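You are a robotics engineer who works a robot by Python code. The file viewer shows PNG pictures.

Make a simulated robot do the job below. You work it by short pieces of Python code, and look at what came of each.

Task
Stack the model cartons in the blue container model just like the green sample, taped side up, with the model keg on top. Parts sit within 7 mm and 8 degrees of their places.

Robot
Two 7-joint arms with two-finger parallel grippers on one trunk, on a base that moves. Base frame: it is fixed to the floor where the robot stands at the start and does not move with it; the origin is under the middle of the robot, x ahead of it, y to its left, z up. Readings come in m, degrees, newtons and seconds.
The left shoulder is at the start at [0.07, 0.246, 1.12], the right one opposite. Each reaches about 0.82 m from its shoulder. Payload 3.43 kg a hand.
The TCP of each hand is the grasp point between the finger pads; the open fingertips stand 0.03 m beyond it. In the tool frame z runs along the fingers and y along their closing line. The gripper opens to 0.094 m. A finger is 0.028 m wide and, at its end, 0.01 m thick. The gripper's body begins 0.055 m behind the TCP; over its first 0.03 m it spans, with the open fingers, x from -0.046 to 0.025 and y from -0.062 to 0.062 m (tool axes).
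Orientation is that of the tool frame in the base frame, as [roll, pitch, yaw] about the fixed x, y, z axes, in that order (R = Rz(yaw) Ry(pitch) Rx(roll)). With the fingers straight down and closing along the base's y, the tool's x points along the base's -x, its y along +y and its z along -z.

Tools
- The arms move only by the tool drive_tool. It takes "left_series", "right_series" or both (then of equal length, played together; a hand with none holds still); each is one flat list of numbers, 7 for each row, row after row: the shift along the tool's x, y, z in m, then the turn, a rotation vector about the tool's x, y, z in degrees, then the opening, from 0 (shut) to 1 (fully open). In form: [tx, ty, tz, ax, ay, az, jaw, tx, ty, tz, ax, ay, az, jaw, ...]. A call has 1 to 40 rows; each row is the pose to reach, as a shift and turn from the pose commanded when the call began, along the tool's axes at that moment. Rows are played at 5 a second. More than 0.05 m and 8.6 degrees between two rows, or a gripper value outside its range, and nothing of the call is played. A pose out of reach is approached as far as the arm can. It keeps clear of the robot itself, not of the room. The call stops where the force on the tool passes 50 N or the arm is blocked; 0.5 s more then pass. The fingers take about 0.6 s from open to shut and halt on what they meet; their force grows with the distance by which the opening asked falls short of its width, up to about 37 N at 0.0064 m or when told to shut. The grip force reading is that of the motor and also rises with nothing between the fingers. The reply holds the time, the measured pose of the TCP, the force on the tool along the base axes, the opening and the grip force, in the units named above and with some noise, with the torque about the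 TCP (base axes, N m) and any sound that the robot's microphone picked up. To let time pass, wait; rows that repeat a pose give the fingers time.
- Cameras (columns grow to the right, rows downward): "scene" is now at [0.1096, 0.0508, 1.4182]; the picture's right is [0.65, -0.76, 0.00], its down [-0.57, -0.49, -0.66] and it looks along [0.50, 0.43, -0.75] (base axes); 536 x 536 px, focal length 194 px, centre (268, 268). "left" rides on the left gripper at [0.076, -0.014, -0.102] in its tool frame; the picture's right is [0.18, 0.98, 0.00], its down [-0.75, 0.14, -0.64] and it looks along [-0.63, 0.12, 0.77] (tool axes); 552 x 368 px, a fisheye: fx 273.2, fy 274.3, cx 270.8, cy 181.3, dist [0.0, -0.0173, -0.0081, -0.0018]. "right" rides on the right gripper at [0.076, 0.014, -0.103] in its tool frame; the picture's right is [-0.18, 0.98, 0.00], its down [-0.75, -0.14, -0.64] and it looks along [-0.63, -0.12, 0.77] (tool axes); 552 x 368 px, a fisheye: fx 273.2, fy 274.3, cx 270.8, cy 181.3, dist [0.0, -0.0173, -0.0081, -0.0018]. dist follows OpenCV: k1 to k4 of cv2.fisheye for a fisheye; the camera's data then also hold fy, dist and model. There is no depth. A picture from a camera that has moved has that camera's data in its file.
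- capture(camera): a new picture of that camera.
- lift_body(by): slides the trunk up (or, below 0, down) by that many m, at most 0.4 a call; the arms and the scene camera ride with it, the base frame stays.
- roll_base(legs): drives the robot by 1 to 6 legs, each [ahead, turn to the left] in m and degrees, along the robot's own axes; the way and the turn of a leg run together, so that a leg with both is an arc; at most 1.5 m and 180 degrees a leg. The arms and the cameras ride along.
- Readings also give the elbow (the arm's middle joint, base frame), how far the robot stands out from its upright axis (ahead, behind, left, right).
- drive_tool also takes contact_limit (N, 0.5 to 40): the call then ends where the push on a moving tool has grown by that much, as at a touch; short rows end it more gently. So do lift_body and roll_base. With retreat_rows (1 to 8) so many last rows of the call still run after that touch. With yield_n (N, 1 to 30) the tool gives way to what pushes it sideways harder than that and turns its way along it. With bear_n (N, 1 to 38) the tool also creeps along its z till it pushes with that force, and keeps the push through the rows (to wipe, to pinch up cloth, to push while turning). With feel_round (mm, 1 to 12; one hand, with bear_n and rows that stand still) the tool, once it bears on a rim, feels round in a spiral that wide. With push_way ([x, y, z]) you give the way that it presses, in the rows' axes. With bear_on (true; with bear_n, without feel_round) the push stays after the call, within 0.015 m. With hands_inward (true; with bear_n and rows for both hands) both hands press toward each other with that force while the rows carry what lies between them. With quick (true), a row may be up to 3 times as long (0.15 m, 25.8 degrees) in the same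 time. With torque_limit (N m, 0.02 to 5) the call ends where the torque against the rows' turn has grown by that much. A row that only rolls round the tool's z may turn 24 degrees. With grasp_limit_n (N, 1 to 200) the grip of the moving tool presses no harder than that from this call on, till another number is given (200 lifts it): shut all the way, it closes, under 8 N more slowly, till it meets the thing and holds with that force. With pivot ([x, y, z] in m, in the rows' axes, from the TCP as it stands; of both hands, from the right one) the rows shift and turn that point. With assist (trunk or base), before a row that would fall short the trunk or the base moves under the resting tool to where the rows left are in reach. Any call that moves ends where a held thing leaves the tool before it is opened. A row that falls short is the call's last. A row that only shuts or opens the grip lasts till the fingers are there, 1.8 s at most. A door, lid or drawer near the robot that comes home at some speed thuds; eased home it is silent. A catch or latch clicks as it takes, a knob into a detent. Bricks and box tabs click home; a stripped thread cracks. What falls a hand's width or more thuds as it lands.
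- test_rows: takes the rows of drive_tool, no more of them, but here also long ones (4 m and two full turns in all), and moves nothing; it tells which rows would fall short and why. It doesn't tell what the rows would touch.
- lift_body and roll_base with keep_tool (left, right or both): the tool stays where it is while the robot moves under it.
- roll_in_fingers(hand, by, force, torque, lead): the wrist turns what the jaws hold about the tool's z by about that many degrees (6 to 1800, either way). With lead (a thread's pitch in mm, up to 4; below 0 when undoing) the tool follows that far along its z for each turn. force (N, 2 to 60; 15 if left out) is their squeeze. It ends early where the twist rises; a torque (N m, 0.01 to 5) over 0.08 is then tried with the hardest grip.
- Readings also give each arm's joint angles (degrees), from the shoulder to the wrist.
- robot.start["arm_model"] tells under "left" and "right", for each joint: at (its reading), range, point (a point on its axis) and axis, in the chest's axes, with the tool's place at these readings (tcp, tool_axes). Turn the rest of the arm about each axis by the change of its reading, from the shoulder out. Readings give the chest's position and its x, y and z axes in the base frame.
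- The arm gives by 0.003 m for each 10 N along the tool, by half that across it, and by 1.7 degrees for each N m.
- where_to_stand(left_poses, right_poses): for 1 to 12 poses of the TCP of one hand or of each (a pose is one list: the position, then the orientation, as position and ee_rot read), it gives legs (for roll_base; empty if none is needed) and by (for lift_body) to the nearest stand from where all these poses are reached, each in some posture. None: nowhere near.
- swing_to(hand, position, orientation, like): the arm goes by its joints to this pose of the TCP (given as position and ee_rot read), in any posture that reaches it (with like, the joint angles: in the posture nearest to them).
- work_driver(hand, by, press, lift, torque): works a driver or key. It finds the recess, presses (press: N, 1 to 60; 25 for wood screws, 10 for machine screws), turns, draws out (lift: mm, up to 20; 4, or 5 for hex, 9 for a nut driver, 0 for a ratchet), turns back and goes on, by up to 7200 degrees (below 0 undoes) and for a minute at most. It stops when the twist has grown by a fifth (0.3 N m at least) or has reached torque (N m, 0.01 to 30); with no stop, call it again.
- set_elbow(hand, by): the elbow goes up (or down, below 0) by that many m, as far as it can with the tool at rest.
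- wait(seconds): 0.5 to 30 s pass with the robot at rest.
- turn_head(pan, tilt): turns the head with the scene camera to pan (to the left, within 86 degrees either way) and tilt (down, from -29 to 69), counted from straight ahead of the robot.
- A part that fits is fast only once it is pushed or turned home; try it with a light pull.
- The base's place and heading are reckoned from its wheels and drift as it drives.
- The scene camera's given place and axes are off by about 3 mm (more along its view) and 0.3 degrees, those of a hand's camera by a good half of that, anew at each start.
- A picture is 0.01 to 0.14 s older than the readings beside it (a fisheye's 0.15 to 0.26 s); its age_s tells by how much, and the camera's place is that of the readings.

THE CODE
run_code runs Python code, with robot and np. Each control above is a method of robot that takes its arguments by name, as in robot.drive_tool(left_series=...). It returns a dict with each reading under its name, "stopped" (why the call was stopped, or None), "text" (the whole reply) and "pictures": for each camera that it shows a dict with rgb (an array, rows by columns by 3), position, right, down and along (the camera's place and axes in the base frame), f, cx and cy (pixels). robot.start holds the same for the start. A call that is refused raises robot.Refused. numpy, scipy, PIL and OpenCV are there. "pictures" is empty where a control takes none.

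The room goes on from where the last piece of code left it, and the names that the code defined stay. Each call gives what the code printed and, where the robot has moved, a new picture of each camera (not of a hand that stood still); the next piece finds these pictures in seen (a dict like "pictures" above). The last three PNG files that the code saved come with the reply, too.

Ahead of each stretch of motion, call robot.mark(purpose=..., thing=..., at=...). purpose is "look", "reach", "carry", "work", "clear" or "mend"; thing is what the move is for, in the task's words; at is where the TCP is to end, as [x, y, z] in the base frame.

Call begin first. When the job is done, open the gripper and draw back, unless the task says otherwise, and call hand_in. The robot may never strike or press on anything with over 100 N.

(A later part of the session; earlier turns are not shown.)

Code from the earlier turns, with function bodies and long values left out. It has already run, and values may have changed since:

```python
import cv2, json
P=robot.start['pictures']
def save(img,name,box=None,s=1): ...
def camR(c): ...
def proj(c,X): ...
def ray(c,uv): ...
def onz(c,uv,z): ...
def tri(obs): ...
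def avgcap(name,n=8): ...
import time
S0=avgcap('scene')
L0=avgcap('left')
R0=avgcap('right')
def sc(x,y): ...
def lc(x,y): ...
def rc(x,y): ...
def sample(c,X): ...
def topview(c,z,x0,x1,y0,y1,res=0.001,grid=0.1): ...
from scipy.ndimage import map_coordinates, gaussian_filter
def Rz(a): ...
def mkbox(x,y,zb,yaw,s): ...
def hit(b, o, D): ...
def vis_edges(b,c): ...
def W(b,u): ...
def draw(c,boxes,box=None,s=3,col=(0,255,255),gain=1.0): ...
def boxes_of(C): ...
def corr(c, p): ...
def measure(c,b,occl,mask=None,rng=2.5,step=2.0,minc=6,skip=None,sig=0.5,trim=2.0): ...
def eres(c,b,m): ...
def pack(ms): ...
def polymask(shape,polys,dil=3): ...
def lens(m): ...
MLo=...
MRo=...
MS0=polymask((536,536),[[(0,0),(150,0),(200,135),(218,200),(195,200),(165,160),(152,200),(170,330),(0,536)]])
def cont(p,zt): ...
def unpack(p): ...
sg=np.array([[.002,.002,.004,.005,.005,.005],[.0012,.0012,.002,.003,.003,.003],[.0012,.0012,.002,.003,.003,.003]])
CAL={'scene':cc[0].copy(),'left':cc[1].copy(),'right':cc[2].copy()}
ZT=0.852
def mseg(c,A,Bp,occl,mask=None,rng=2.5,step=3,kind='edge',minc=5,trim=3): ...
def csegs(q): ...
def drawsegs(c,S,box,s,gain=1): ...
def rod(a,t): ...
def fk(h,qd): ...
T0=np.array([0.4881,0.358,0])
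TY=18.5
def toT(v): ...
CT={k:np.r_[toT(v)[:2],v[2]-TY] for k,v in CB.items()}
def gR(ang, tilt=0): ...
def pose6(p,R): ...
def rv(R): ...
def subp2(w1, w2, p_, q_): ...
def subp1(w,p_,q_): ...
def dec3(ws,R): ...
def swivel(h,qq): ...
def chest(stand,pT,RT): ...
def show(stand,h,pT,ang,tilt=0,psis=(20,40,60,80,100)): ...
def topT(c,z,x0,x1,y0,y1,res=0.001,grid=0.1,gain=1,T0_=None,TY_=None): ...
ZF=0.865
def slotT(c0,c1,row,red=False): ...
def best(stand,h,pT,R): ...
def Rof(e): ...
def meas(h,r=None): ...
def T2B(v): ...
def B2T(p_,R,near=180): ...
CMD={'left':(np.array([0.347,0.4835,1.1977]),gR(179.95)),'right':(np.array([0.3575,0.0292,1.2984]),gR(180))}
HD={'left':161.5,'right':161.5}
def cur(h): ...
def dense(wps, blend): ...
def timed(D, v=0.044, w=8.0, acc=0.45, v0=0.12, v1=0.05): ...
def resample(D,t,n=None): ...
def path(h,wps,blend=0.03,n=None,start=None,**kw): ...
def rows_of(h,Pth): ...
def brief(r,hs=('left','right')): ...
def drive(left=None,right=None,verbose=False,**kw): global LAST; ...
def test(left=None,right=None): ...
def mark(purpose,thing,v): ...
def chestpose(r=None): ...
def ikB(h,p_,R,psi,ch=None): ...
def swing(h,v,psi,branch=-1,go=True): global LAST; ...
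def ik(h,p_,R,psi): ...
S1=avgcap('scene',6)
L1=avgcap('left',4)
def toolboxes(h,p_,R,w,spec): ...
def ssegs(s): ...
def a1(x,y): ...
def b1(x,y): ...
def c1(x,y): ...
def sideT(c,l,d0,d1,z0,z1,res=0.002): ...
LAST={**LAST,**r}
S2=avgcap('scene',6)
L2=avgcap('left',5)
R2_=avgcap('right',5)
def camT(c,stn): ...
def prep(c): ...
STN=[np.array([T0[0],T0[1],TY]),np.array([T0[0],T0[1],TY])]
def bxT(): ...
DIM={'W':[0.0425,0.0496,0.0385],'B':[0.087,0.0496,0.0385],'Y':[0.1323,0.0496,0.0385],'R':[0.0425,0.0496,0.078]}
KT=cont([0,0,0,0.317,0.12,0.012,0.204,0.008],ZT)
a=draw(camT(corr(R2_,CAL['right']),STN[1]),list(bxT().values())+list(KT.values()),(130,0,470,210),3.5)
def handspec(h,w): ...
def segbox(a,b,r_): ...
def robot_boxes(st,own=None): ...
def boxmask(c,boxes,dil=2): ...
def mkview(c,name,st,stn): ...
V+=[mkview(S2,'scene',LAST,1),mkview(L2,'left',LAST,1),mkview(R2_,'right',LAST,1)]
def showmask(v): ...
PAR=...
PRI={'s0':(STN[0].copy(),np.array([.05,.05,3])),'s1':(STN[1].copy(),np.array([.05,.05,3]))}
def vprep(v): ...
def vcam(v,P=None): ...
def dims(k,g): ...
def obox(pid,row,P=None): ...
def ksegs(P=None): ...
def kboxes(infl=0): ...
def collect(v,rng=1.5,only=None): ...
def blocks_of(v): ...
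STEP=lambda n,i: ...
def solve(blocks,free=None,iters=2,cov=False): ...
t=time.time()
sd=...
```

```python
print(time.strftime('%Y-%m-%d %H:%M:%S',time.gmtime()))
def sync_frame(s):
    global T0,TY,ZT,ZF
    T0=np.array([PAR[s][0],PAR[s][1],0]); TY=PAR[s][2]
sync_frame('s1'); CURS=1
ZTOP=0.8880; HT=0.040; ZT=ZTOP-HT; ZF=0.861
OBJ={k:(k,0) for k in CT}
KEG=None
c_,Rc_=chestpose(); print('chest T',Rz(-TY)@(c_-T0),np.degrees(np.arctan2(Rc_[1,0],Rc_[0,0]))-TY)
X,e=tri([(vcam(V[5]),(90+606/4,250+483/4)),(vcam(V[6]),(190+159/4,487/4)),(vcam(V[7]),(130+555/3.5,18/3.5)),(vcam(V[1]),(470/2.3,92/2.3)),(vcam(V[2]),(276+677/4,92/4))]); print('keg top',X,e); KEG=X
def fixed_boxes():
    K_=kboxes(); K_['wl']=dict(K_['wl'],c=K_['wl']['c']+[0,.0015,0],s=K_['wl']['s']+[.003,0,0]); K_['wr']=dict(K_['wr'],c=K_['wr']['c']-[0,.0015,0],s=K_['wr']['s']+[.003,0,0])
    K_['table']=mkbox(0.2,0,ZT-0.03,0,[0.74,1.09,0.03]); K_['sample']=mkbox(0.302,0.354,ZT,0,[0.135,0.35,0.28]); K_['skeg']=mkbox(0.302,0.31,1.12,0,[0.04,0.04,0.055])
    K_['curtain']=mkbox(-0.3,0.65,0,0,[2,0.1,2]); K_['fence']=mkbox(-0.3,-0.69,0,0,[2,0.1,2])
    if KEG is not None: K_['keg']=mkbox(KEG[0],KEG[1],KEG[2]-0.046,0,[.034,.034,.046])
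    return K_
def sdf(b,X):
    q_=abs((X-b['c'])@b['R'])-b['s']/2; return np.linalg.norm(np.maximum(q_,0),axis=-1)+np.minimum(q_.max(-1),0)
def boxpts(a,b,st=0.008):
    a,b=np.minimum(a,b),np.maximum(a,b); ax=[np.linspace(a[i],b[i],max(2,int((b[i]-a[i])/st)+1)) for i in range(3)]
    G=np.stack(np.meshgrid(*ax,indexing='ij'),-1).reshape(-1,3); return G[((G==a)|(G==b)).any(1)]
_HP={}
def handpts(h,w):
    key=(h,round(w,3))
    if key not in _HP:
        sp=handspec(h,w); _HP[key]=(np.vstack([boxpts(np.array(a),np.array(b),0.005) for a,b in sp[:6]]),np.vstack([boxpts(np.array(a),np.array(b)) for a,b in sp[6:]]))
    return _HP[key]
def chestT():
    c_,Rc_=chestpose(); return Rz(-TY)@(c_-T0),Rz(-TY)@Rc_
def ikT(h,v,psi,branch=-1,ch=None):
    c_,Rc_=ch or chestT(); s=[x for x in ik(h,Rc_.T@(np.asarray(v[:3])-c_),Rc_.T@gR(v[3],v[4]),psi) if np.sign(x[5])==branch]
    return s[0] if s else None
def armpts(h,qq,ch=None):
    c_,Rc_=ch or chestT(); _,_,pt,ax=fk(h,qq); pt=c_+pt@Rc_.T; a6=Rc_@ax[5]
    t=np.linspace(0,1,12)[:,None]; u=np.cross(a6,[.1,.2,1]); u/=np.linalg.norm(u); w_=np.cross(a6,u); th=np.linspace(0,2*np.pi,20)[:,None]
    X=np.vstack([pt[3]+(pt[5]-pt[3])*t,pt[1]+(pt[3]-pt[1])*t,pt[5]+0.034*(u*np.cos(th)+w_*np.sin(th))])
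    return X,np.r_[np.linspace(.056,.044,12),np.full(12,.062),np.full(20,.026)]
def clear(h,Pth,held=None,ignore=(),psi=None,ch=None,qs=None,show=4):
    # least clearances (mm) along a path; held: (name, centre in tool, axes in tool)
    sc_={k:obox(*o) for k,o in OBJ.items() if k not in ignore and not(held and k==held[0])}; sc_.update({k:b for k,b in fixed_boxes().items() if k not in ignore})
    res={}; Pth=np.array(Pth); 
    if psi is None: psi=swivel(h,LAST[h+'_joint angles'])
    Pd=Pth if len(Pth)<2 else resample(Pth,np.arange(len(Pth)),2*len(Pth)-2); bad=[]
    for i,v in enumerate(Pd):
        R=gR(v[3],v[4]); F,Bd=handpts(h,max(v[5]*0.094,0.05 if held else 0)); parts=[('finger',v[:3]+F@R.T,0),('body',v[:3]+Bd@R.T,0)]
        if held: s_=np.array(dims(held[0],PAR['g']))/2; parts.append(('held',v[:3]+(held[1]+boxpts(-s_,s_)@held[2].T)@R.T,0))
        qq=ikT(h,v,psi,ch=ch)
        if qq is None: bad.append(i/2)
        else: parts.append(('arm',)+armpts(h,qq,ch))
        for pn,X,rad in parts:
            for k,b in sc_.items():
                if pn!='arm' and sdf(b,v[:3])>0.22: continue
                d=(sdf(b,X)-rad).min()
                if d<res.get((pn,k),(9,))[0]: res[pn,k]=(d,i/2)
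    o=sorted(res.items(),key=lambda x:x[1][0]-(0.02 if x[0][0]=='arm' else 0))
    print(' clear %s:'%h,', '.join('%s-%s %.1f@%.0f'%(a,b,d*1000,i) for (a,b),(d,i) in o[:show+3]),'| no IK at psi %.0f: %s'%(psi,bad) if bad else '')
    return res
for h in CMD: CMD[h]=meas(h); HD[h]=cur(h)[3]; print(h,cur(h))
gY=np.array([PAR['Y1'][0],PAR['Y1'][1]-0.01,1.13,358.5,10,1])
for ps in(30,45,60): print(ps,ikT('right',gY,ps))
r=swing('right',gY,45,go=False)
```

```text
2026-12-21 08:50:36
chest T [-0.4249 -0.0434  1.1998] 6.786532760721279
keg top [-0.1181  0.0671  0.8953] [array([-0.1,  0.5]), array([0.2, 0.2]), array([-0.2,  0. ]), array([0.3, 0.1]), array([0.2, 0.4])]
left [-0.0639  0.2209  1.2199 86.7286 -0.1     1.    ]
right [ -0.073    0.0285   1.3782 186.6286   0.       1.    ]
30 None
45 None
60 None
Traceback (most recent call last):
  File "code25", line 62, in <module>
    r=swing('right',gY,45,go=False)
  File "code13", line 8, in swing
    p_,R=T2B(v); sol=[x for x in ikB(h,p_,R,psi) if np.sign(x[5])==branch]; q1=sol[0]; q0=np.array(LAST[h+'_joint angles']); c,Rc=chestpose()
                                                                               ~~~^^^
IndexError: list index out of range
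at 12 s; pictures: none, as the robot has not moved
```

```python
c_,Rc_=chestT()
for z in(0.89,0.95,1.0,1.05,1.1):
    for ps in(15,30,45,60,75):
        print(z,ps,[np.round(x).astype(int).tolist() for x in ik('right',Rc_.T@(np.r_[gY[:2],z]-c_),Rc_.T@gR(358.5,10),ps)])
```

```text
0.89 15 [[139, 16, 3, 129, -29, -27, -137], [139, 16, 3, 129, 137, 27, 29]]
0.89 30 [[138, 30, 9, 129, -50, -39, -116], [138, 30, 9, 129, 111, 39, 44]]
0.89 45 [[134, 44, 15, 129, -60, -52, -104], [134, 44, 15, 129, 92, 52, 48]]
0.89 60 [[126, 57, 26, 129, -66, -67, -96], [126, 57, 26, 129, 78, 67, 47]]
0.89 75 [[107, 69, 48, 129, -68, -83, -91], [107, 69, 48, 129, 64, 83, 42]]
0.95 15 [[152, 15, 2, 133, -17, -37, -141], [152, 15, 2, 133, 144, 37, 20]]
0.95 30 [[151, 30, 7, 133, -37, -46, -122], [151, 30, 7, 133, 119, 46, 34]]
0.95 45 [[148, 44, 13, 133, -48, -59, -108], [148, 44, 13, 133, 100, 59, 40]]
0.95 60 [[141, 58, 22, 133, -54, -74, -98], [141, 58, 22, 133, 85, 74, 41]]
0.95 75 [[124, 70, 42, 133, -57, -90, -89], [124, 70, 42, 133, 70, 90, 38]]
1.0 15 [[163, 15, 2, 135, -9, -47, -143], [163, 15, 2, 135, 146, 47, 13]]
1.0 30 [[162, 30, 6, 135, -26, -55, -124], [162, 30, 6, 135, 125, 55, 26]]
1.0 45 [[159, 44, 12, 135, -37, -67, -110], [159, 44, 12, 135, 107, 67, 34]]
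1.0 60 [[152, 58, 21, 135, -43, -80, -98], [152, 58, 21, 135, 91, 80, 36]]
1.0 75 [[136, 70, 40, 135, -46, -96, -88], [136, 70, 40, 135, 76, 96, 34]]
1.05 15 []
1.05 30 []
1.05 45 [[168, 43, 12, 134, -27, -75, -111], [168, 43, 12, 134, 111, 75, 27]]
1.05 60 [[162, 57, 21, 134, -32, -88, -98], [162, 57, 21, 134, 96, 88, 31]]
1.05 75 [[145, 70, 40, 134, -35, -103, -85], [145, 70, 40, 134, 81, 103, 30]]
1.1 15 []
1.1 30 []
1.1 45 []
1.1 60 [[169, 57, 23, 132, -22, -97, -96], [169, 57, 23, 132, 100, 97, 25]]
1.1 75 [[152, 69, 42, 132, -23, -111, -82], [152, 69, 42, 132, 84, 111, 26]]
at 12 s; pictures: none, as the robot has not moved
```

```python
mark('reach','yellow carton',[-0.05,-0.27,1.14])
r=robot.lift_body(by=0.05); LAST={**LAST,**r}
for h in CMD: CMD[h]=meas(h); print(cur(h))
print(r['chest position'],r['trunk travel left (down, up)'])
gY=np.array([-0.04,-0.27,1.14,358.5,10,1])
r=swing('right',gY,57,go=False)
```

```text
[-0.0642  0.2217  1.2685 86.7286  0.      1.    ]
[ -0.0754   0.028    1.4277 186.6286  -0.1      1.    ]
[0.1, 0.1884, 1.2495] [-0.83, 0.01]
from [ 153.5    6.2   74.1   71.1  103.   132.7 -164.5] to [ 168.   54.   18.  128.  -23.  -93. -103.]
  tcpT [-0.075  0.028  1.429] elbowT [-0.191 -0.267  1.506]
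  tcpT [ 0.099 -0.026  1.458] elbowT [-0.194 -0.309  1.507]
  tcpT [ 0.179 -0.051  1.522] elbowT [-0.2   -0.352  1.501]
  tcpT [ 0.172 -0.035  1.512] elbowT [-0.208 -0.393  1.489]
  tcpT [ 0.112 -0.039  1.397] elbowT [-0.216 -0.432  1.472]
  tcpT [ 0.028 -0.121  1.243] elbowT [-0.226 -0.468  1.448]
  tcpT [-0.04 -0.27  1.14] elbowT [-0.236 -0.499  1.418]
at 14 s; pictures: scene, right, left
```

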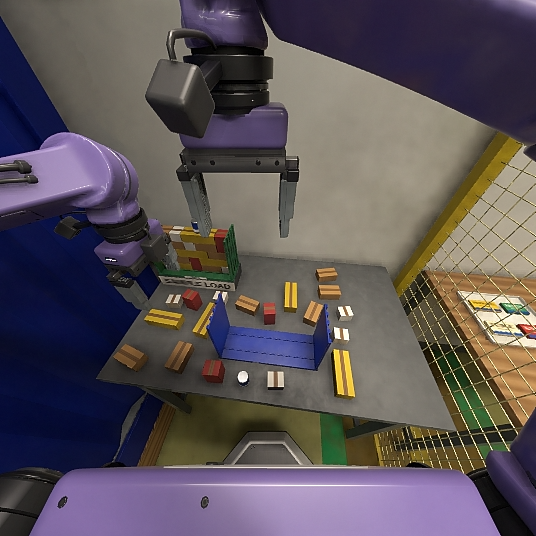

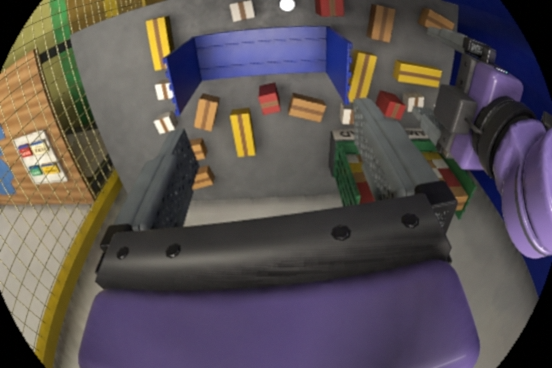

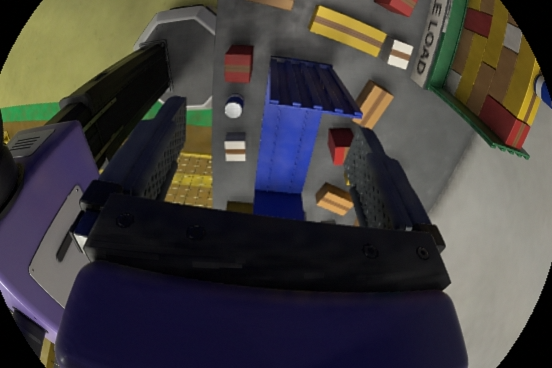

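```python
gY=np.array([-0.01,-0.25,1.17,350,10,1])
mark('reach','yellow carton',gY)
try: r=swing('right',gY,58)
except robot.Refused as e: print('refused',e)
```

```text
from [ 153.5    6.2   74.1   71.1  103.   132.7 -164.5] to [160.  52.  29. 120. -18. -98. -93.]
  tcpT [-0.075  0.028  1.429] elbowT [-0.191 -0.267  1.506]
  tcpT [ 0.097 -0.014  1.46 ] elbowT [-0.189 -0.306  1.504]
  tcpT [ 0.177 -0.03   1.529] elbowT [-0.19  -0.346  1.497]
  tcpT [ 0.168 -0.009  1.53 ] elbowT [-0.193 -0.385  1.485]
  tcpT [ 0.109 -0.009  1.427] elbowT [-0.198 -0.422  1.468]
  tcpT [ 0.038 -0.093  1.275] elbowT [-0.205 -0.456  1.446]
  tcpT [-0.01 -0.25  1.17] elbowT [-0.213 -0.486  1.42 ]
time_s: 18.5
left_position: [0.3576, 0.5563, 1.2692]
left_ee_rot: [-180.0, -0.1, 105.6]
left_force: [-0.9, 1.0, -0.2]
left_ft_torque: [0.0, 0.0, 0.01]
left_width: 0.0938
left_finger_force: 0.1
left_joint angles: [160.2, 51.2, 47.8, 115.9, -11.6, -111.8, -14.4]
left_elbow: [0.0441, 0.6715, 1.4313]
right_position: [0.5602, 0.1277, 1.1711]
right_ee_rot: [-179.8, 10.2, 8.8]
right_force: [-0.4, -0.1, 0.2]
right_ft_torque: [0.02, -0.02, -0.02]
right_width: 0.094
right_finger_force: 0.0
right_joint angles: [158.0, 54.1, 31.5, 119.8, -18.8, -100.2, -90.7]
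right_elbow: [0.4515, -0.1645, 1.4127]
trunk travel left (down, up): [-0.83, 0.01]
robot x, y, heading: [0.0992, 0.1911, 25.5]
stands out: [0.503, 0.272, 0.537, 0.552]
chest position: [0.1, 0.1888, 1.2512]
chest axes: [[0.9014, 0.433, -0.0001], [-0.433, 0.9014, -0.0001], [0.0001, 0.0002, 1.0]]
head pan, tilt: [0.0, 44.9]
t 18.5 stopped: None {}
  right T [ -0.0103  -0.2499   1.1711 349.8932  10.2001] cmd [ -0.01  -0.25   1.17 350.    10.     1.  ] w 0.094 gf 0.0 F [-0.4, -0.1, 0.2] 
    q [158.0, 54.1, 31.5, 119.8, -18.8, -100.2, -90.7] psi 61 elbowT [-0.208 -0.491  1.413]
at 19 s; pictures: scene, right
```

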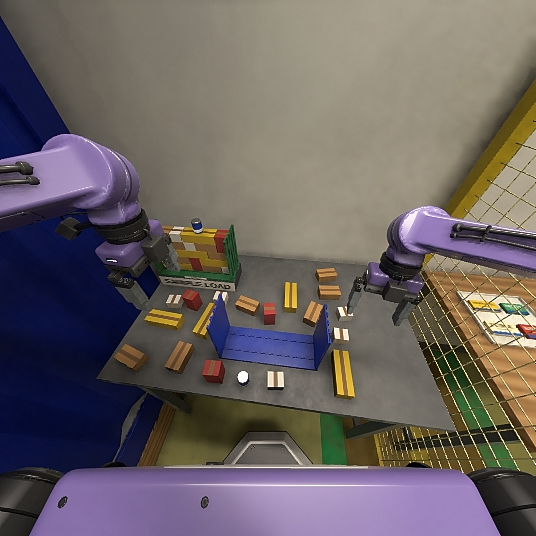

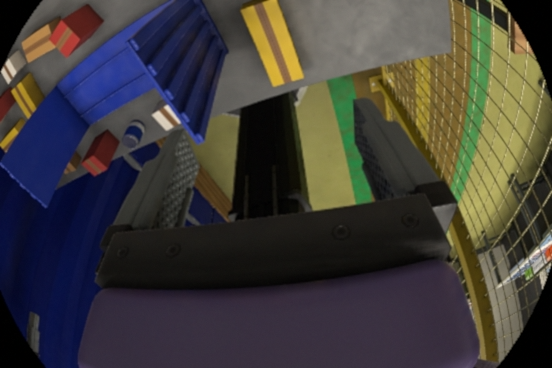

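```python
def near(a,ref): return a+180*np.round((ref-a)/180)
def grasp_pose(k,ref,tilt,off=None,dz=0.002,jaw=0.8):
    x=PAR[k]; a=near(x[2],ref); off=0.015*np.sin(np.radians(tilt)) if off is None else off
    top=ZT+HT*(2 if k[0]=='R' else 1)
    return np.r_[x[:2]+Rz(a)[:2,0]*off,top+dz,a,tilt,jaw]
def up(v,dz=0,back=0,dl=0,dd=0,jaw=None,da=0):
    v=np.array(v,float); v[:3]+=np.array([dd,dl,dz])-gR(v[3],v[4])[:,2]*back; v[3]+=da
    if jaw is not None: v[5]=jaw
    return v
def held_of(k,v):
    b=obox(*OBJ[k]); R=gR(v[3],v[4]); c_=b['c'].copy(); c_[2]=ZT+HT*(1 if k[0]=='R' else .5)
    return (k,R.T@(c_-v[:3]),R.T@Rz(v[3]))
def place_pose(hd,slot,ang,tilt,dl=0,jaw=0):
    k=hd[0]; c0,c1,row=slot; c_=np.array([0,(3.5-(c0+c1)/2)*0.045+dl,ZF+(row-1)*HT+HT*(1 if k[0]=='R' else .5)])
    return np.r_[c_-gR(ang,tilt)@hd[1],ang,tilt,jaw]
def snap(names,n=4):
    out=[]
    for nm in names:
        v=mkview(avgcap(nm,n),nm,dict(LAST),CURS); v['id']='v%d'%len(V); v['objs']=dict(OBJ); vprep(v); V.append(v); out.append(v)
    return out
G=grasp_pose('W1',0,22,0.007,0.001); print(G)
pre=up(G,back=0.07)
Pl=path('left',[[-0.06,0.03,1.15,30,14,0.85],pre],blend=0.1)
clear('left',Pl); clear('left',[pre,G]); print([ikT('left',x,60) for x in(pre,G)])
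hd=held_of('W1',G); Q=place_pose(hd,(6,7,1),90,22); print(Q); clear('left',[up(Q,0.04,dl=0.01),Q],hd); clear('left',[up(Q,jaw=0.72)],ignore=['W1']); print(ikT('left',Q,60))
t=test(left=np.r_[Pl,[G]] if 0 else Pl)
```

```text
[-0.1032 -0.0323  0.889   6.413  22.      0.8   ]
 clear left: finger-W1 38.2@12, finger-keg 44.5@12, finger-floor 60.7@12, finger-table 72.8@12, arm-wr 93.7@12, finger-wr 76.3@12, body-wr 78.0@12 
 clear left: finger-table 7.9@0, finger-W1 12.9@0, finger-keg 29.0@0, finger-floor 31.5@0, arm-wl 58.3@0, body-W1 46.9@0, body-keg 50.7@0 
[array([102.9466,   6.5349,  57.4844,  96.6875, -33.5187, -74.7588, -88.2918]), array([ 96.5965,   3.1899,  52.5921,  96.0361, -41.5624, -65.781 , -88.9092])]
[ 0.    -0.128  0.902 90.    22.     0.   ]
 clear left: held-floor 1.1@0, held-wr 2.0@0, finger-wr 6.1@0, finger-floor 8.1@0, body-wr 8.2@0, held-table 13.9@0, finger-table 20.9@0 
 clear left: finger-wr 6.1@0, finger-floor 8.1@0, body-wr 8.2@0, finger-table 20.9@0, arm-wr 43.1@0, finger-B4 56.0@0, arm-wl 79.3@0 
[ 95.68    -2.4735  54.9761  85.4458 -60.5363 -40.0614  -9.9701]
test(14 rows): every row is in reach
at 19 s; pictures: scene
```

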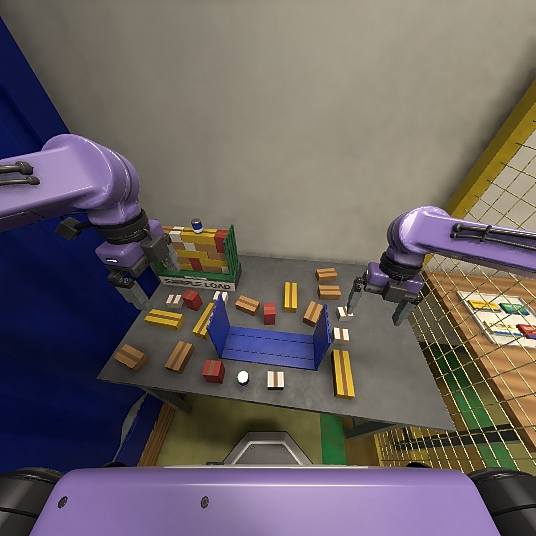

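```python
mark('reach','white carton',G)
r=drive(left=Pl)
vs=snap(['left','scene','right'])
def overlay(v,box=None,s=2,gain=1.2,extra=()):
    c=vcam(v); im=draw(c,[obox(*o) for o in v['objs'].values()]+list(extra),box,s,gain=gain); b=box or (0,0)
    for k,(A,Bp,_) in ksegs().items():
        X=A+(Bp-A)*np.linspace(0,1,30)[:,None]; X=X[(X-c['position'])@c['along']>0.0]
        if len(X)>1: cv2.polylines(im,[np.round(((proj(c,X)-b[:2])*s-0.5)*16).astype(np.int32)],False,(255,0,255),1,cv2.LINE_AA,4)
    return im
save(overlay(vs[0],(0,0,552,260),2.3),'a.png')
```

```text
t 21.9 stopped: None {}
  left T [-0.0803 -0.0298  0.9551  6.4662 22.1001] cmd [-0.0771 -0.0294  0.9539  6.413  22.      0.8   ] w 0.0754 gf 0.1 F [0.3, -0.2, 0.5] 
    q [96.1, 10.8, 64.9, 97.5, -39.6, -82.4, -81.3] psi 70 elbowT [-0.103  0.271  1.265]
at 22 s; pictures: scene, left, a.png
```

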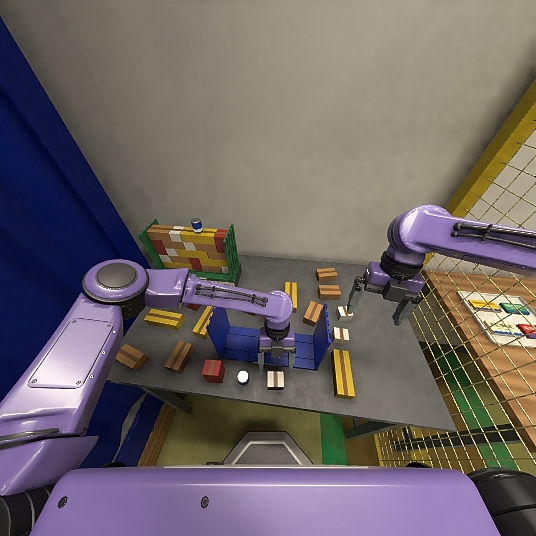

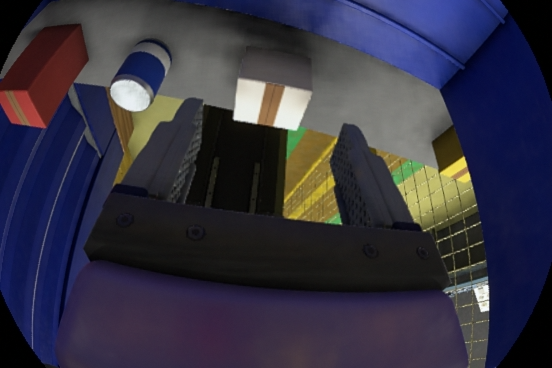

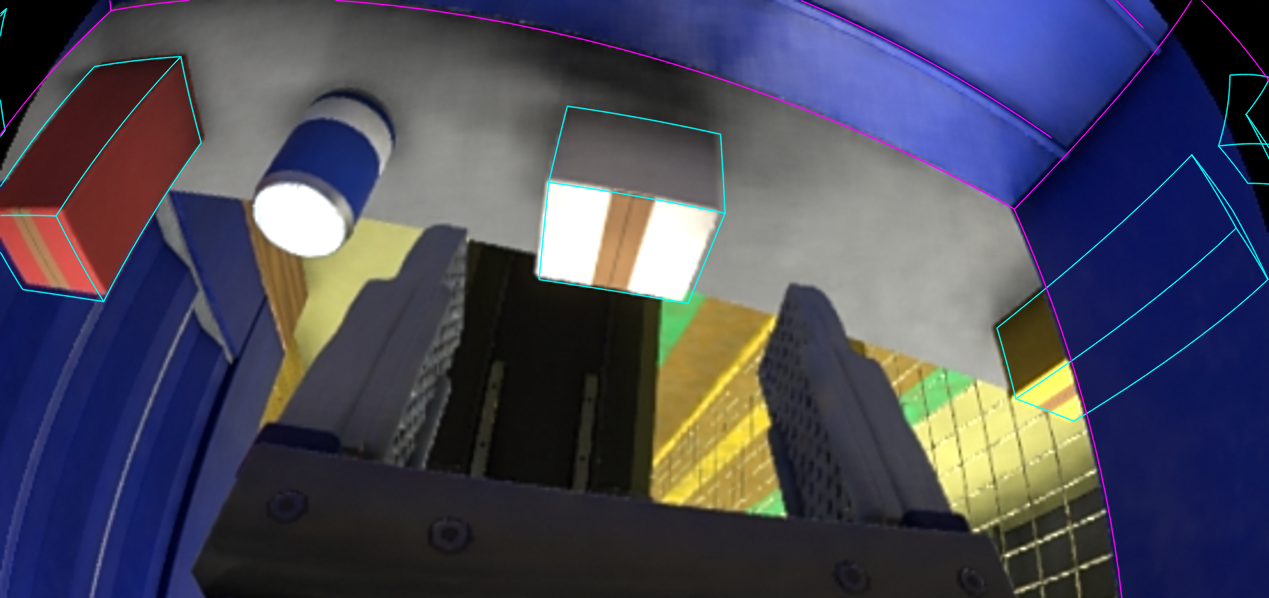

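```python
r=robot.capture(camera='left'); print(r['text']); print(r.keys())
for v in vs: print(v['name'],v['cam']['position'])
# camera mounts in the tool frame
def mount(c,st,h):
    p_,R=meas(h,st); return R.T@(c['position']-p_),R.T@camR(c)
for c,st,h in[(L0,robot.start,'left'),(P['left'],robot.start,'left'),(vs[0]['cam'],LAST,'left'),(seen['left'],LAST,'left'),(P['right'],robot.start,'right')]: print(mount(c,st,h))
print(LAST['chest position'],LAST['chest axes'])
```

```text
taken
dict_keys(['stopped', 'text', 'taken', 'pictures'])
left [0.5163 0.3746 1.0193]
scene [0.2187 0.246  1.553 ]
right [0.6556 0.1286 1.2572]
(array([ 0.0762, -0.0158, -0.1025]), array([[ 0.185 , -0.754 , -0.6304],
       [ 0.9828,  0.1422,  0.1183],
       [ 0.0004, -0.6413,  0.7672]]))
(array([ 0.0762, -0.0158, -0.1025]), array([[ 0.185 , -0.754 , -0.6304],
       [ 0.9828,  0.1422,  0.1183],
       [ 0.0004, -0.6413,  0.7672]]))
(array([ 0.0784, -0.0153, -0.1012]), array([[ 0.1811, -0.7534, -0.6321],
       [ 0.9835,  0.1398,  0.1149],
       [ 0.0019, -0.6424,  0.7663]]))
(array([ 0.0784, -0.0153, -0.1012]), array([[ 0.1811, -0.7534, -0.6321],
       [ 0.9835,  0.1398,  0.1149],
       [ 0.0019, -0.6424,  0.7663]]))
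(array([ 0.0755,  0.015 , -0.1036]), array([[-0.1842, -0.754 , -0.6305],
       [ 0.9829, -0.1405, -0.1191],
       [ 0.0012, -0.6415,  0.7671]]))
[0.1002, 0.1897, 1.249] [[0.9014, 0.4331, -0.0001], [-0.4331, 0.9014, 0.0], [0.0001, 0.0001, 1.0]]
at 22 s; pictures: none, as the robot has not moved
```

```python
t=time.time()
for v in vs: collect(v,2.5)
for it in range(2):
    n,md,sd=solve([b for v in V for b in blocks_of(v)],iters=2); print(n,md,PAR['g'],PAR['k'],time.time()-t)
    for v in vs: collect(v,2)
for k in ['s1','cscene','cleft','cright','W1','R1','Y1']+[v['id'] for v in vs]: print(k,PAR[k],sd.get(k))
print({k:len(m[0]) for k,m in vs[0]['M'].items()},{k:len(m[0]) for k,m in vs[0]['MK'].items()})
sync_frame('s1')
save(overlay(vs[0],(200,20,360,150),7,0.9),'a.png'); save(draw(vs[0]['cam'],[],(300,0,552,130),5,gain=1.3),'b.png')
```

```text
4695 0.1393658310733295 [0.8493 0.0425 0.0875 0.1327 0.0496 0.0382 0.0782] [0.3174 0.1202 0.8599 1.0645 0.0563 0.1208] 4.521658897399902
4754 0.1383234655466162 [0.8489 0.0426 0.0875 0.1328 0.0496 0.0383 0.0781] [0.3182 0.1202 0.8596 1.064  0.0562 0.1212] 9.377104997634888
s1 [ 0.4889  0.3679 18.8452] [0.0003 0.0003 0.0766]
cscene [ 0.0009  0.0014  0.0034 -0.      0.0033 -0.0022] [0.0007 0.0009 0.0007 0.001  0.0011 0.0009]
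cleft [ 0.0008  0.0016  0.0024 -0.0002 -0.0042 -0.0031] [0.0003 0.0007 0.0006 0.0008 0.0009 0.0008]
cright [ 0.0019  0.0001 -0.001  -0.0005 -0.005   0.0022] [0.0004 0.0007 0.0007 0.0011 0.0008 0.0008]
W1 [-0.1107 -0.0327  6.0983] [0.0002 0.0002 0.2266]
R1 [-0.1136  0.1603  1.8997] [0.0003 0.0003 0.2586]
Y1 [-0.0628 -0.2434 -1.4747] [0.0003 0.0003 0.1179]
v8 [-0.      0.0006 -0.0005 -0.0004  0.0003 -0.0013] [0.0003 0.0003 0.0003 0.0007 0.0006 0.0006]
v9 [-0.0001 -0.      0.      0.0002 -0.0002  0.0004] [0.0003 0.0003 0.0003 0.0005 0.0005 0.0006]
v10 [ 0.0003 -0.     -0.0001  0.0002  0.0002  0.0012] [0.0003 0.0003 0.0003 0.0007 0.0006 0.0006]
{'W1': 121, 'Y1': 37, 'R1': 115} {'line_f': 13, 'Rfoot': 19}
at 22 s; pictures: a.png, b.png
```

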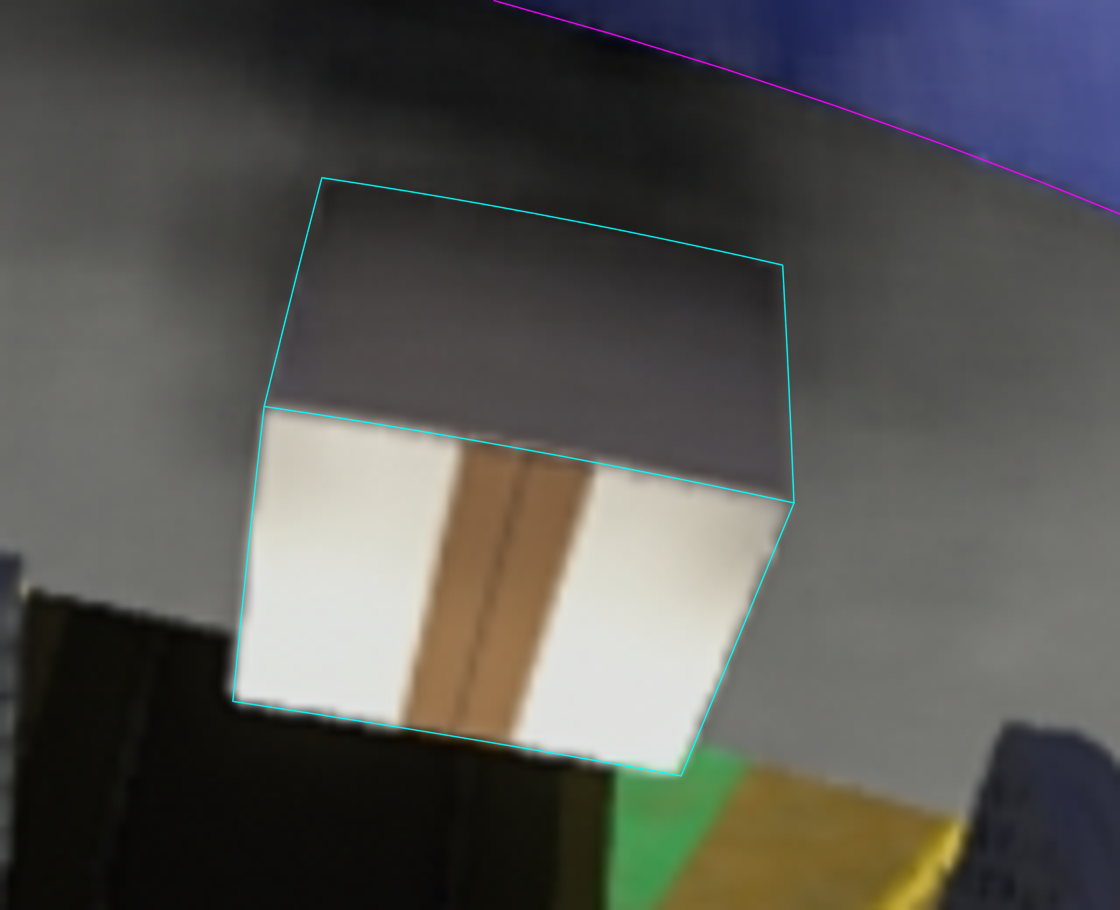

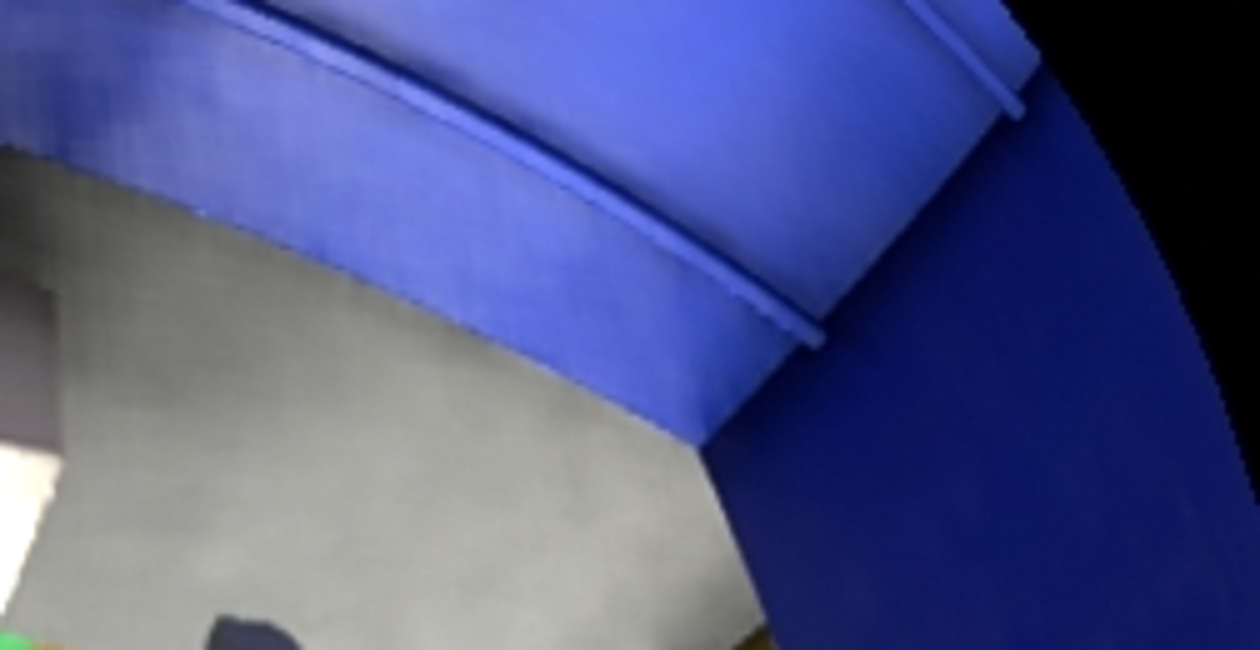

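```python
PAR['k']=np.r_[PAR['k'][:6],0.003,0.0035]
PRI['k']=(np.array([0.318,0.12,0.86,1.064,0.056,0.12,0.003,0.0035]),np.array([.01,.01,.01,.01,.01,.002,.001,.001]))
def ksegs(P=None):
    P=P or PAR; Li,Dp,zf,zw,ls,Dw,rw,rh=P['k']; S=csegs(np.r_[0,0,0,P['k'][:6]]); h=Li/2-0.005; del S['line_f'],S['line_b']
    for n,s1 in(('f',-1),('b',1)):
        for m,s2 in(('f',-1),('b',1)):
            d=s1*ls/2+s2*rw/2
            S['dark'+n+m]=(np.array([d,-h,zf+rh/2]),np.array([d,h,zf+rh/2]),'line')
    return S
def kboxes(infl=0):
    Li,Dp,zf,zw,ls,_,rw,rh=PAR['k']; K_=cont([0,0,0,Li,Dp,zf-PAR['g'][0],zw-zf,0.009],PAR['g'][0])
    K_['railf']=mkbox(-ls/2,0,zf,0,[rw,Li,rh]); K_['railb']=mkbox(ls/2,0,zf,0,[rw,Li,rh])
    return K_
def collect(v,rng=1.5,only=None):
    vprep(v); c=vcam(v); Bs={k:obox(*o) for k,o in v['objs'].items()}; Kb=kboxes(); extra=v.get('extra',[])
    occ=list(Bs.values())+[Kb['wl'],Kb['wr']]+extra; v['M']={}; v['MK']={}
    for k,b in Bs.items():
        if only and k not in only: continue
        m=measure(c,b,occ+[Kb['railf'],Kb['railb']],v['mask'],rng=rng,step=2.5)
        if len(m)>2: v['M'][k]=pack(m)
    S=ksegs(); o=c['position']; h=PAR['k'][0]/2; ks=[]
    for n,d in(('f',-.028),('b',.028)):
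        if abs(o[0]-d)>0.1*(o[2]-0.86): ks.append('dark'+n+('f' if o[0]<d else 'b'))
    if o[0]<0.05: ks+=['back']
    if o[0]>-0.05: ks+=['front']
    for n,s_ in(('L',1),('R',-1)):
        if (h-s_*o[1])>0.03:
            ks+=[n+'foot']
            if o[0]<0.04: ks+=[n+'vb']
            if o[0]>-0.04: ks+=[n+'vf']
            if o[2]>1.09: ks+=[n+'top']
    for k in ks:
        m=mseg(c,S[k][0],S[k][1],occ,v['mask'],kind=S[k][2],rng=rng,step=4,minc=3)
        if len(m)>2: v['MK'][k]=pack(m)
t=time.time()
for it in range(2):
    for v in V: collect(v,1.5 if v is not V[8] else 3.5-1.5*it)
    n,md,sd=solve([b for v in V for b in blocks_of(v)],iters=2); print(n,md,PAR['g'],PAR['k'],time.time()-t)
for k in ['s1','cscene','cleft','cright','W1','R1','Y1']+[v['id'] for v in vs]: print(k,PAR[k],sd.get(k))
def kres(v):
    c=vcam(v); S=ksegs(); return {k:(len(m[0]),round(float(np.median(((proj(c,S[k][0]+(S[k][1]-S[k][0])*m[0][:,None])-m[1])*m[2]).sum(1))),2)) for k,m in v['MK'].items()}
for v in V: print(v['id'],v['name'],kres(v))
sync_frame('s1')
save(overlay(V[8],(300,0,552,130),5,1.3),'b.png')
```

```text
4849 0.1360350497173434 [0.8488 0.0426 0.0876 0.1328 0.0496 0.0384 0.0779] [0.3177 0.1192 0.8603 1.0646 0.0563 0.1203 0.0027 0.0033] 14.307295322418213
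4850 0.1343787221259125 [0.8488 0.0426 0.0876 0.1328 0.0496 0.0384 0.0779] [0.3178 0.1192 0.8603 1.0647 0.0563 0.1202 0.0026 0.0033] 26.021657705307007
s1 [ 0.4888  0.368  18.802 ] [0.0003 0.0003 0.0706]
cscene [ 0.0011  0.0011  0.0031 -0.0004  0.0029 -0.0024] [0.0007 0.0009 0.0007 0.001  0.0011 0.0008]
cleft [ 0.0008  0.002   0.0021  0.0005 -0.0042 -0.0037] [0.0003 0.0007 0.0006 0.0007 0.0008 0.0008]
cright [ 0.0019  0.0001 -0.0012 -0.0005 -0.0048  0.0021] [0.0004 0.0007 0.0007 0.0011 0.0008 0.0008]
W1 [-0.1108 -0.0329  6.1722] [0.0002 0.0002 0.2177]
R1 [-0.1138  0.1602  2.2166] [0.0002 0.0003 0.2373]
Y1 [-0.0626 -0.2437 -1.3783] [0.0002 0.0003 0.1149]
v8 [-0.      0.0007 -0.0007 -0.      0.0004 -0.0017] [0.0003 0.0003 0.0003 0.0006 0.0006 0.0006]
v9 [-0.0001  0.      0.      0.0001 -0.0002  0.0004] [0.0003 0.0003 0.0003 0.0005 0.0005 0.0006]
v10 [ 0.0003 -0.0001 -0.0001  0.0001  0.0003  0.0011] [0.0003 0.0003 0.0003 0.0007 0.0006 0.0006]
v0 scene {'darkff': (18, 0.02), 'darkbf': (17, 0.03), 'back': (16, 0.08)}
v1 left {'darkff': (33, 0.16), 'darkbf': (19, 0.36), 'back': (20, 0.01), 'Rtop': (12, -0.07)}
v2 right {'darkff': (27, -0.06), 'darkbf': (23, -0.01), 'back': (22, 0.08)}
v3 scene {'darkff': (17, 0.01), 'darkbf': (16, -0.01), 'back': (11, 0.06), 'Ltop': (3, 0.09)}
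v4 left {'darkff': (11, -0.16), 'darkbf': (9, 0.14), 'back': (8, -0.29), 'Rtop': (22, -0.03)}
v5 scene {'darkff': (21, 0.02), 'darkbf': (20, 0.01), 'back': (19, 0.03), 'Ltop': (5, 1.08), 'Rtop': (7, 0.08)}
v6 left {'darkbf': (16, -0.04), 'back': (18, -0.14)}
v7 right {'darkff': (30, -0.35), 'darkbf': (28, -0.12), 'back': (29, 0.03), 'Ltop': (11, -0.07), 'Rtop': (14, 0.32)}
v8 left {'darkfb': (14, 0.12), 'front': (32, 0.11), 'Rfoot': (18, -0.04), 'Rvf': (46, -0.02)}
v9 scene {'darkff': (10, 0.11), 'darkbf': (7, 0.17), 'back': (3, 0.15), 'Rtop': (7, 0.17)}
v10 right {'darkfb': (17, -0.5), 'darkbb': (15, -0.44), 'front': (18, -0.17)}
at 22 s; pictures: b.png
```

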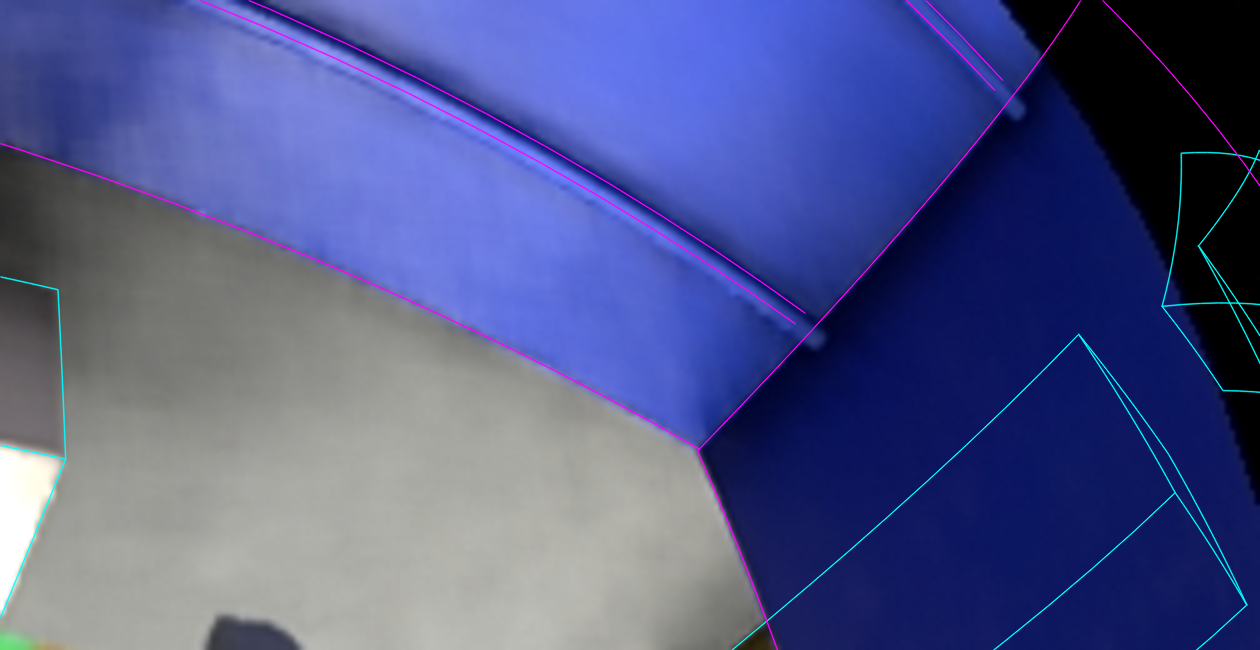

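```python
ZT=0.848; ZF=0.860
G=grasp_pose('W1',0,22,0.007,0.001); print(G)
Pl=np.r_[path('left',[G],v=0.03),[up(G,jaw=0)]]; print(len(Pl))
r=drive(left=Pl,grasp_limit_n=18,verbose=True)
vl=snap(['left'])[0]
save(overlay(vl,(100,0,452,240),3.5,1.0),'a.png')
print(mount(vl['cam'],LAST,'left'))
```

```text
[-0.1039 -0.0321  0.889   6.1722 22.      0.8   ]
6
time_s: 24.8
left_position: [0.4002, 0.3048, 0.8892]
left_ee_rot: [-180.0, 21.9, 24.8]
left_force: [-0.4, -0.5, 0.2]
left_ft_torque: [-0.01, -0.03, -0.01]
left_width: 0.0533
left_finger_force: 17.9
left_joint angles: [88.7, 8.6, 60.6, 96.6, -49.6, -74.8, -81.9]
left_elbow: [0.3104, 0.5814, 1.2313]
right_position: [0.5607, 0.1279, 1.1699]
right_ee_rot: [-179.9, 10.2, 8.8]
right_force: [0.1, 0.3, 0.4]
right_ft_torque: [-0.02, 0.0, 0.0]
right_width: 0.094
right_finger_force: 0.0
right_joint angles: [157.9, 54.1, 31.5, 119.7, -19.0, -100.1, -90.7]
right_elbow: [0.448, -0.1673, 1.4117]
left joints allow a turn about the tool's z of: [100.0, -200.0]
trunk travel left (down, up): [-0.83, 0.01]
robot x, y, heading: [0.0992, 0.1911, 25.5]
stands out: [0.503, 0.272, 0.329, 0.552]
chest position: [0.0999, 0.1891, 1.2519]
chest axes: [[0.9014, 0.433, -0.0001], [-0.433, 0.9014, 0.0002], [0.0002, -0.0002, 1.0]]
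head pan, tilt: [0.0, 44.9]
t 24.8 stopped: None {}
  left T [-0.1043 -0.0313  0.8892  5.998  21.9   ] cmd [-0.1039 -0.0321  0.889   6.1722 22.      0.    ] w 0.0533 gf 17.9 F [-0.4, -0.5, 0.2] 
    q [88.7, 8.6, 60.6, 96.6, -49.6, -74.8, -81.9] psi 72 elbowT [-0.1    0.26   1.231]
(array([ 0.0771, -0.0148, -0.1014]), array([[ 0.1825, -0.7539, -0.6311],
       [ 0.9832,  0.1404,  0.1166],
       [ 0.0008, -0.6418,  0.7669]]))
at 25 s; pictures: scene, left, a.png
```

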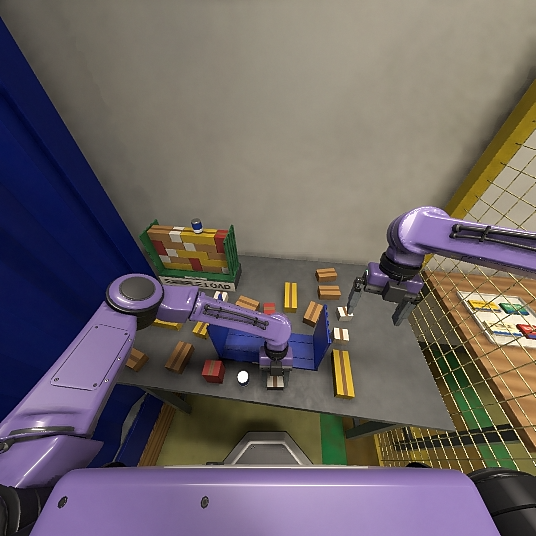

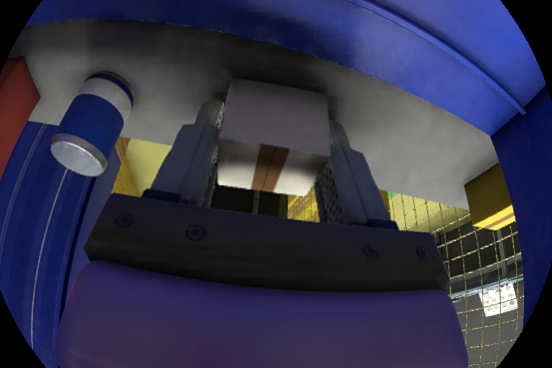

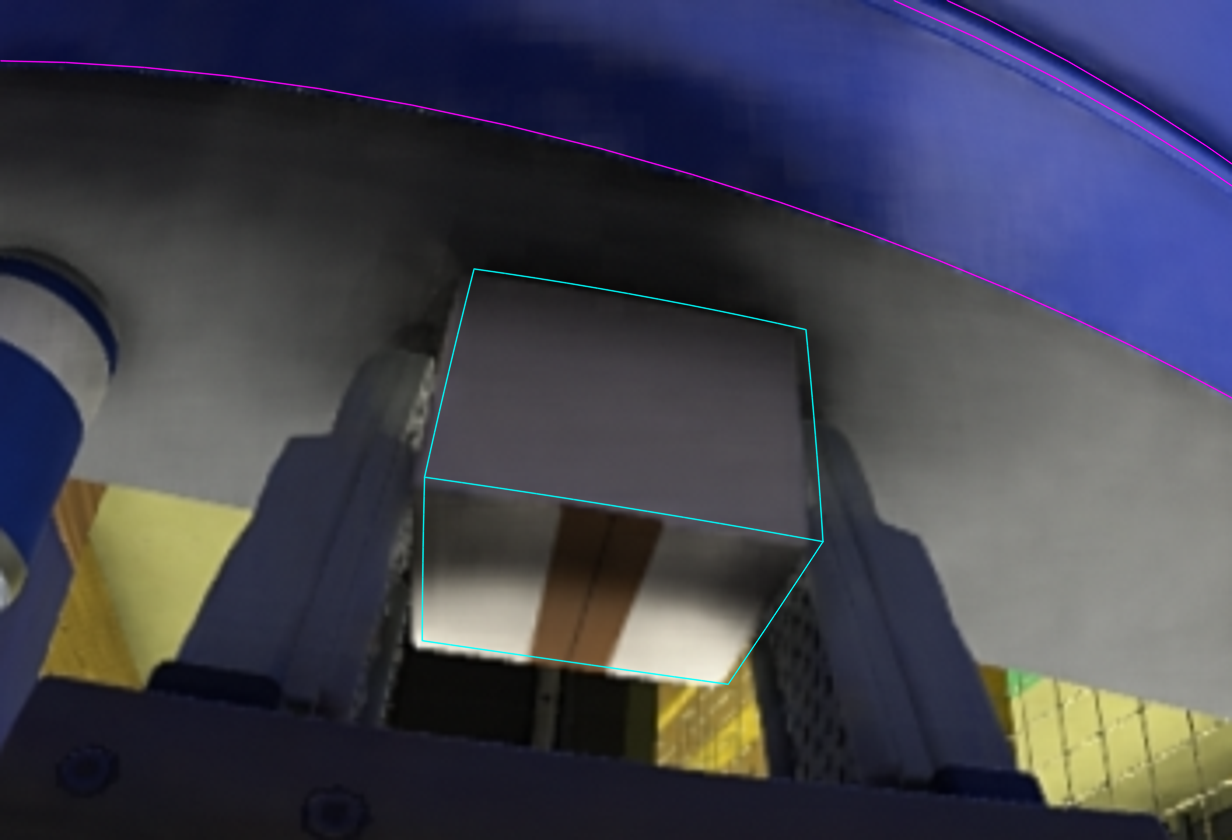

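```python
c=avgcap('left',4); print(abs(c['rgb']-vl['cam']['rgb']).mean(),c['age_s'],c['position']-vl['cam']['position'])
cc_=corr(c,PAR['cleft'])
MOUNT={'left':(np.array([0.0762,-0.0143,-0.1024]),np.array([[0.1833,-0.7535,-0.6314],[0.9831,0.1405,0.1177],[0,-0.6422,0.7665]])),
       'right':(np.array([0.0762,0.0143,-0.1024]),np.array([[-0.1833,-0.7535,-0.6314],[0.9831,-0.1405,-0.1177],[0,-0.6422,0.7665]]))}
def tcp_from_cam(h,c):
    R=camR(c)@MOUNT[h][1].T; u,_,vt=np.linalg.svd(R); R=u@vt; return c['position']-R@MOUNT[h][0],R
p_,R=tcp_from_cam('left',c); print(B2T(p_,R,0),cur('left'))
fb=toolboxes('left',p_,R,0,[([-.014,s*.025,-.04],[.014,s*.035,.03]) for s in(1,-1)])
save(np.vstack([draw(cc_,fb,(150,60,410,230),4.2,gain=2.0),draw(cc_,[],(150,60,410,230),4.2,gain=2.0)]),'a.png')
```

```text
0.5679265779248057 0.243 [0. 0. 0.]
[-0.1039 -0.0306  0.8879  5.9391 21.8724] [-0.1039 -0.0321  0.889   6.1722 22.      0.    ]
at 25 s; pictures: a.png
```

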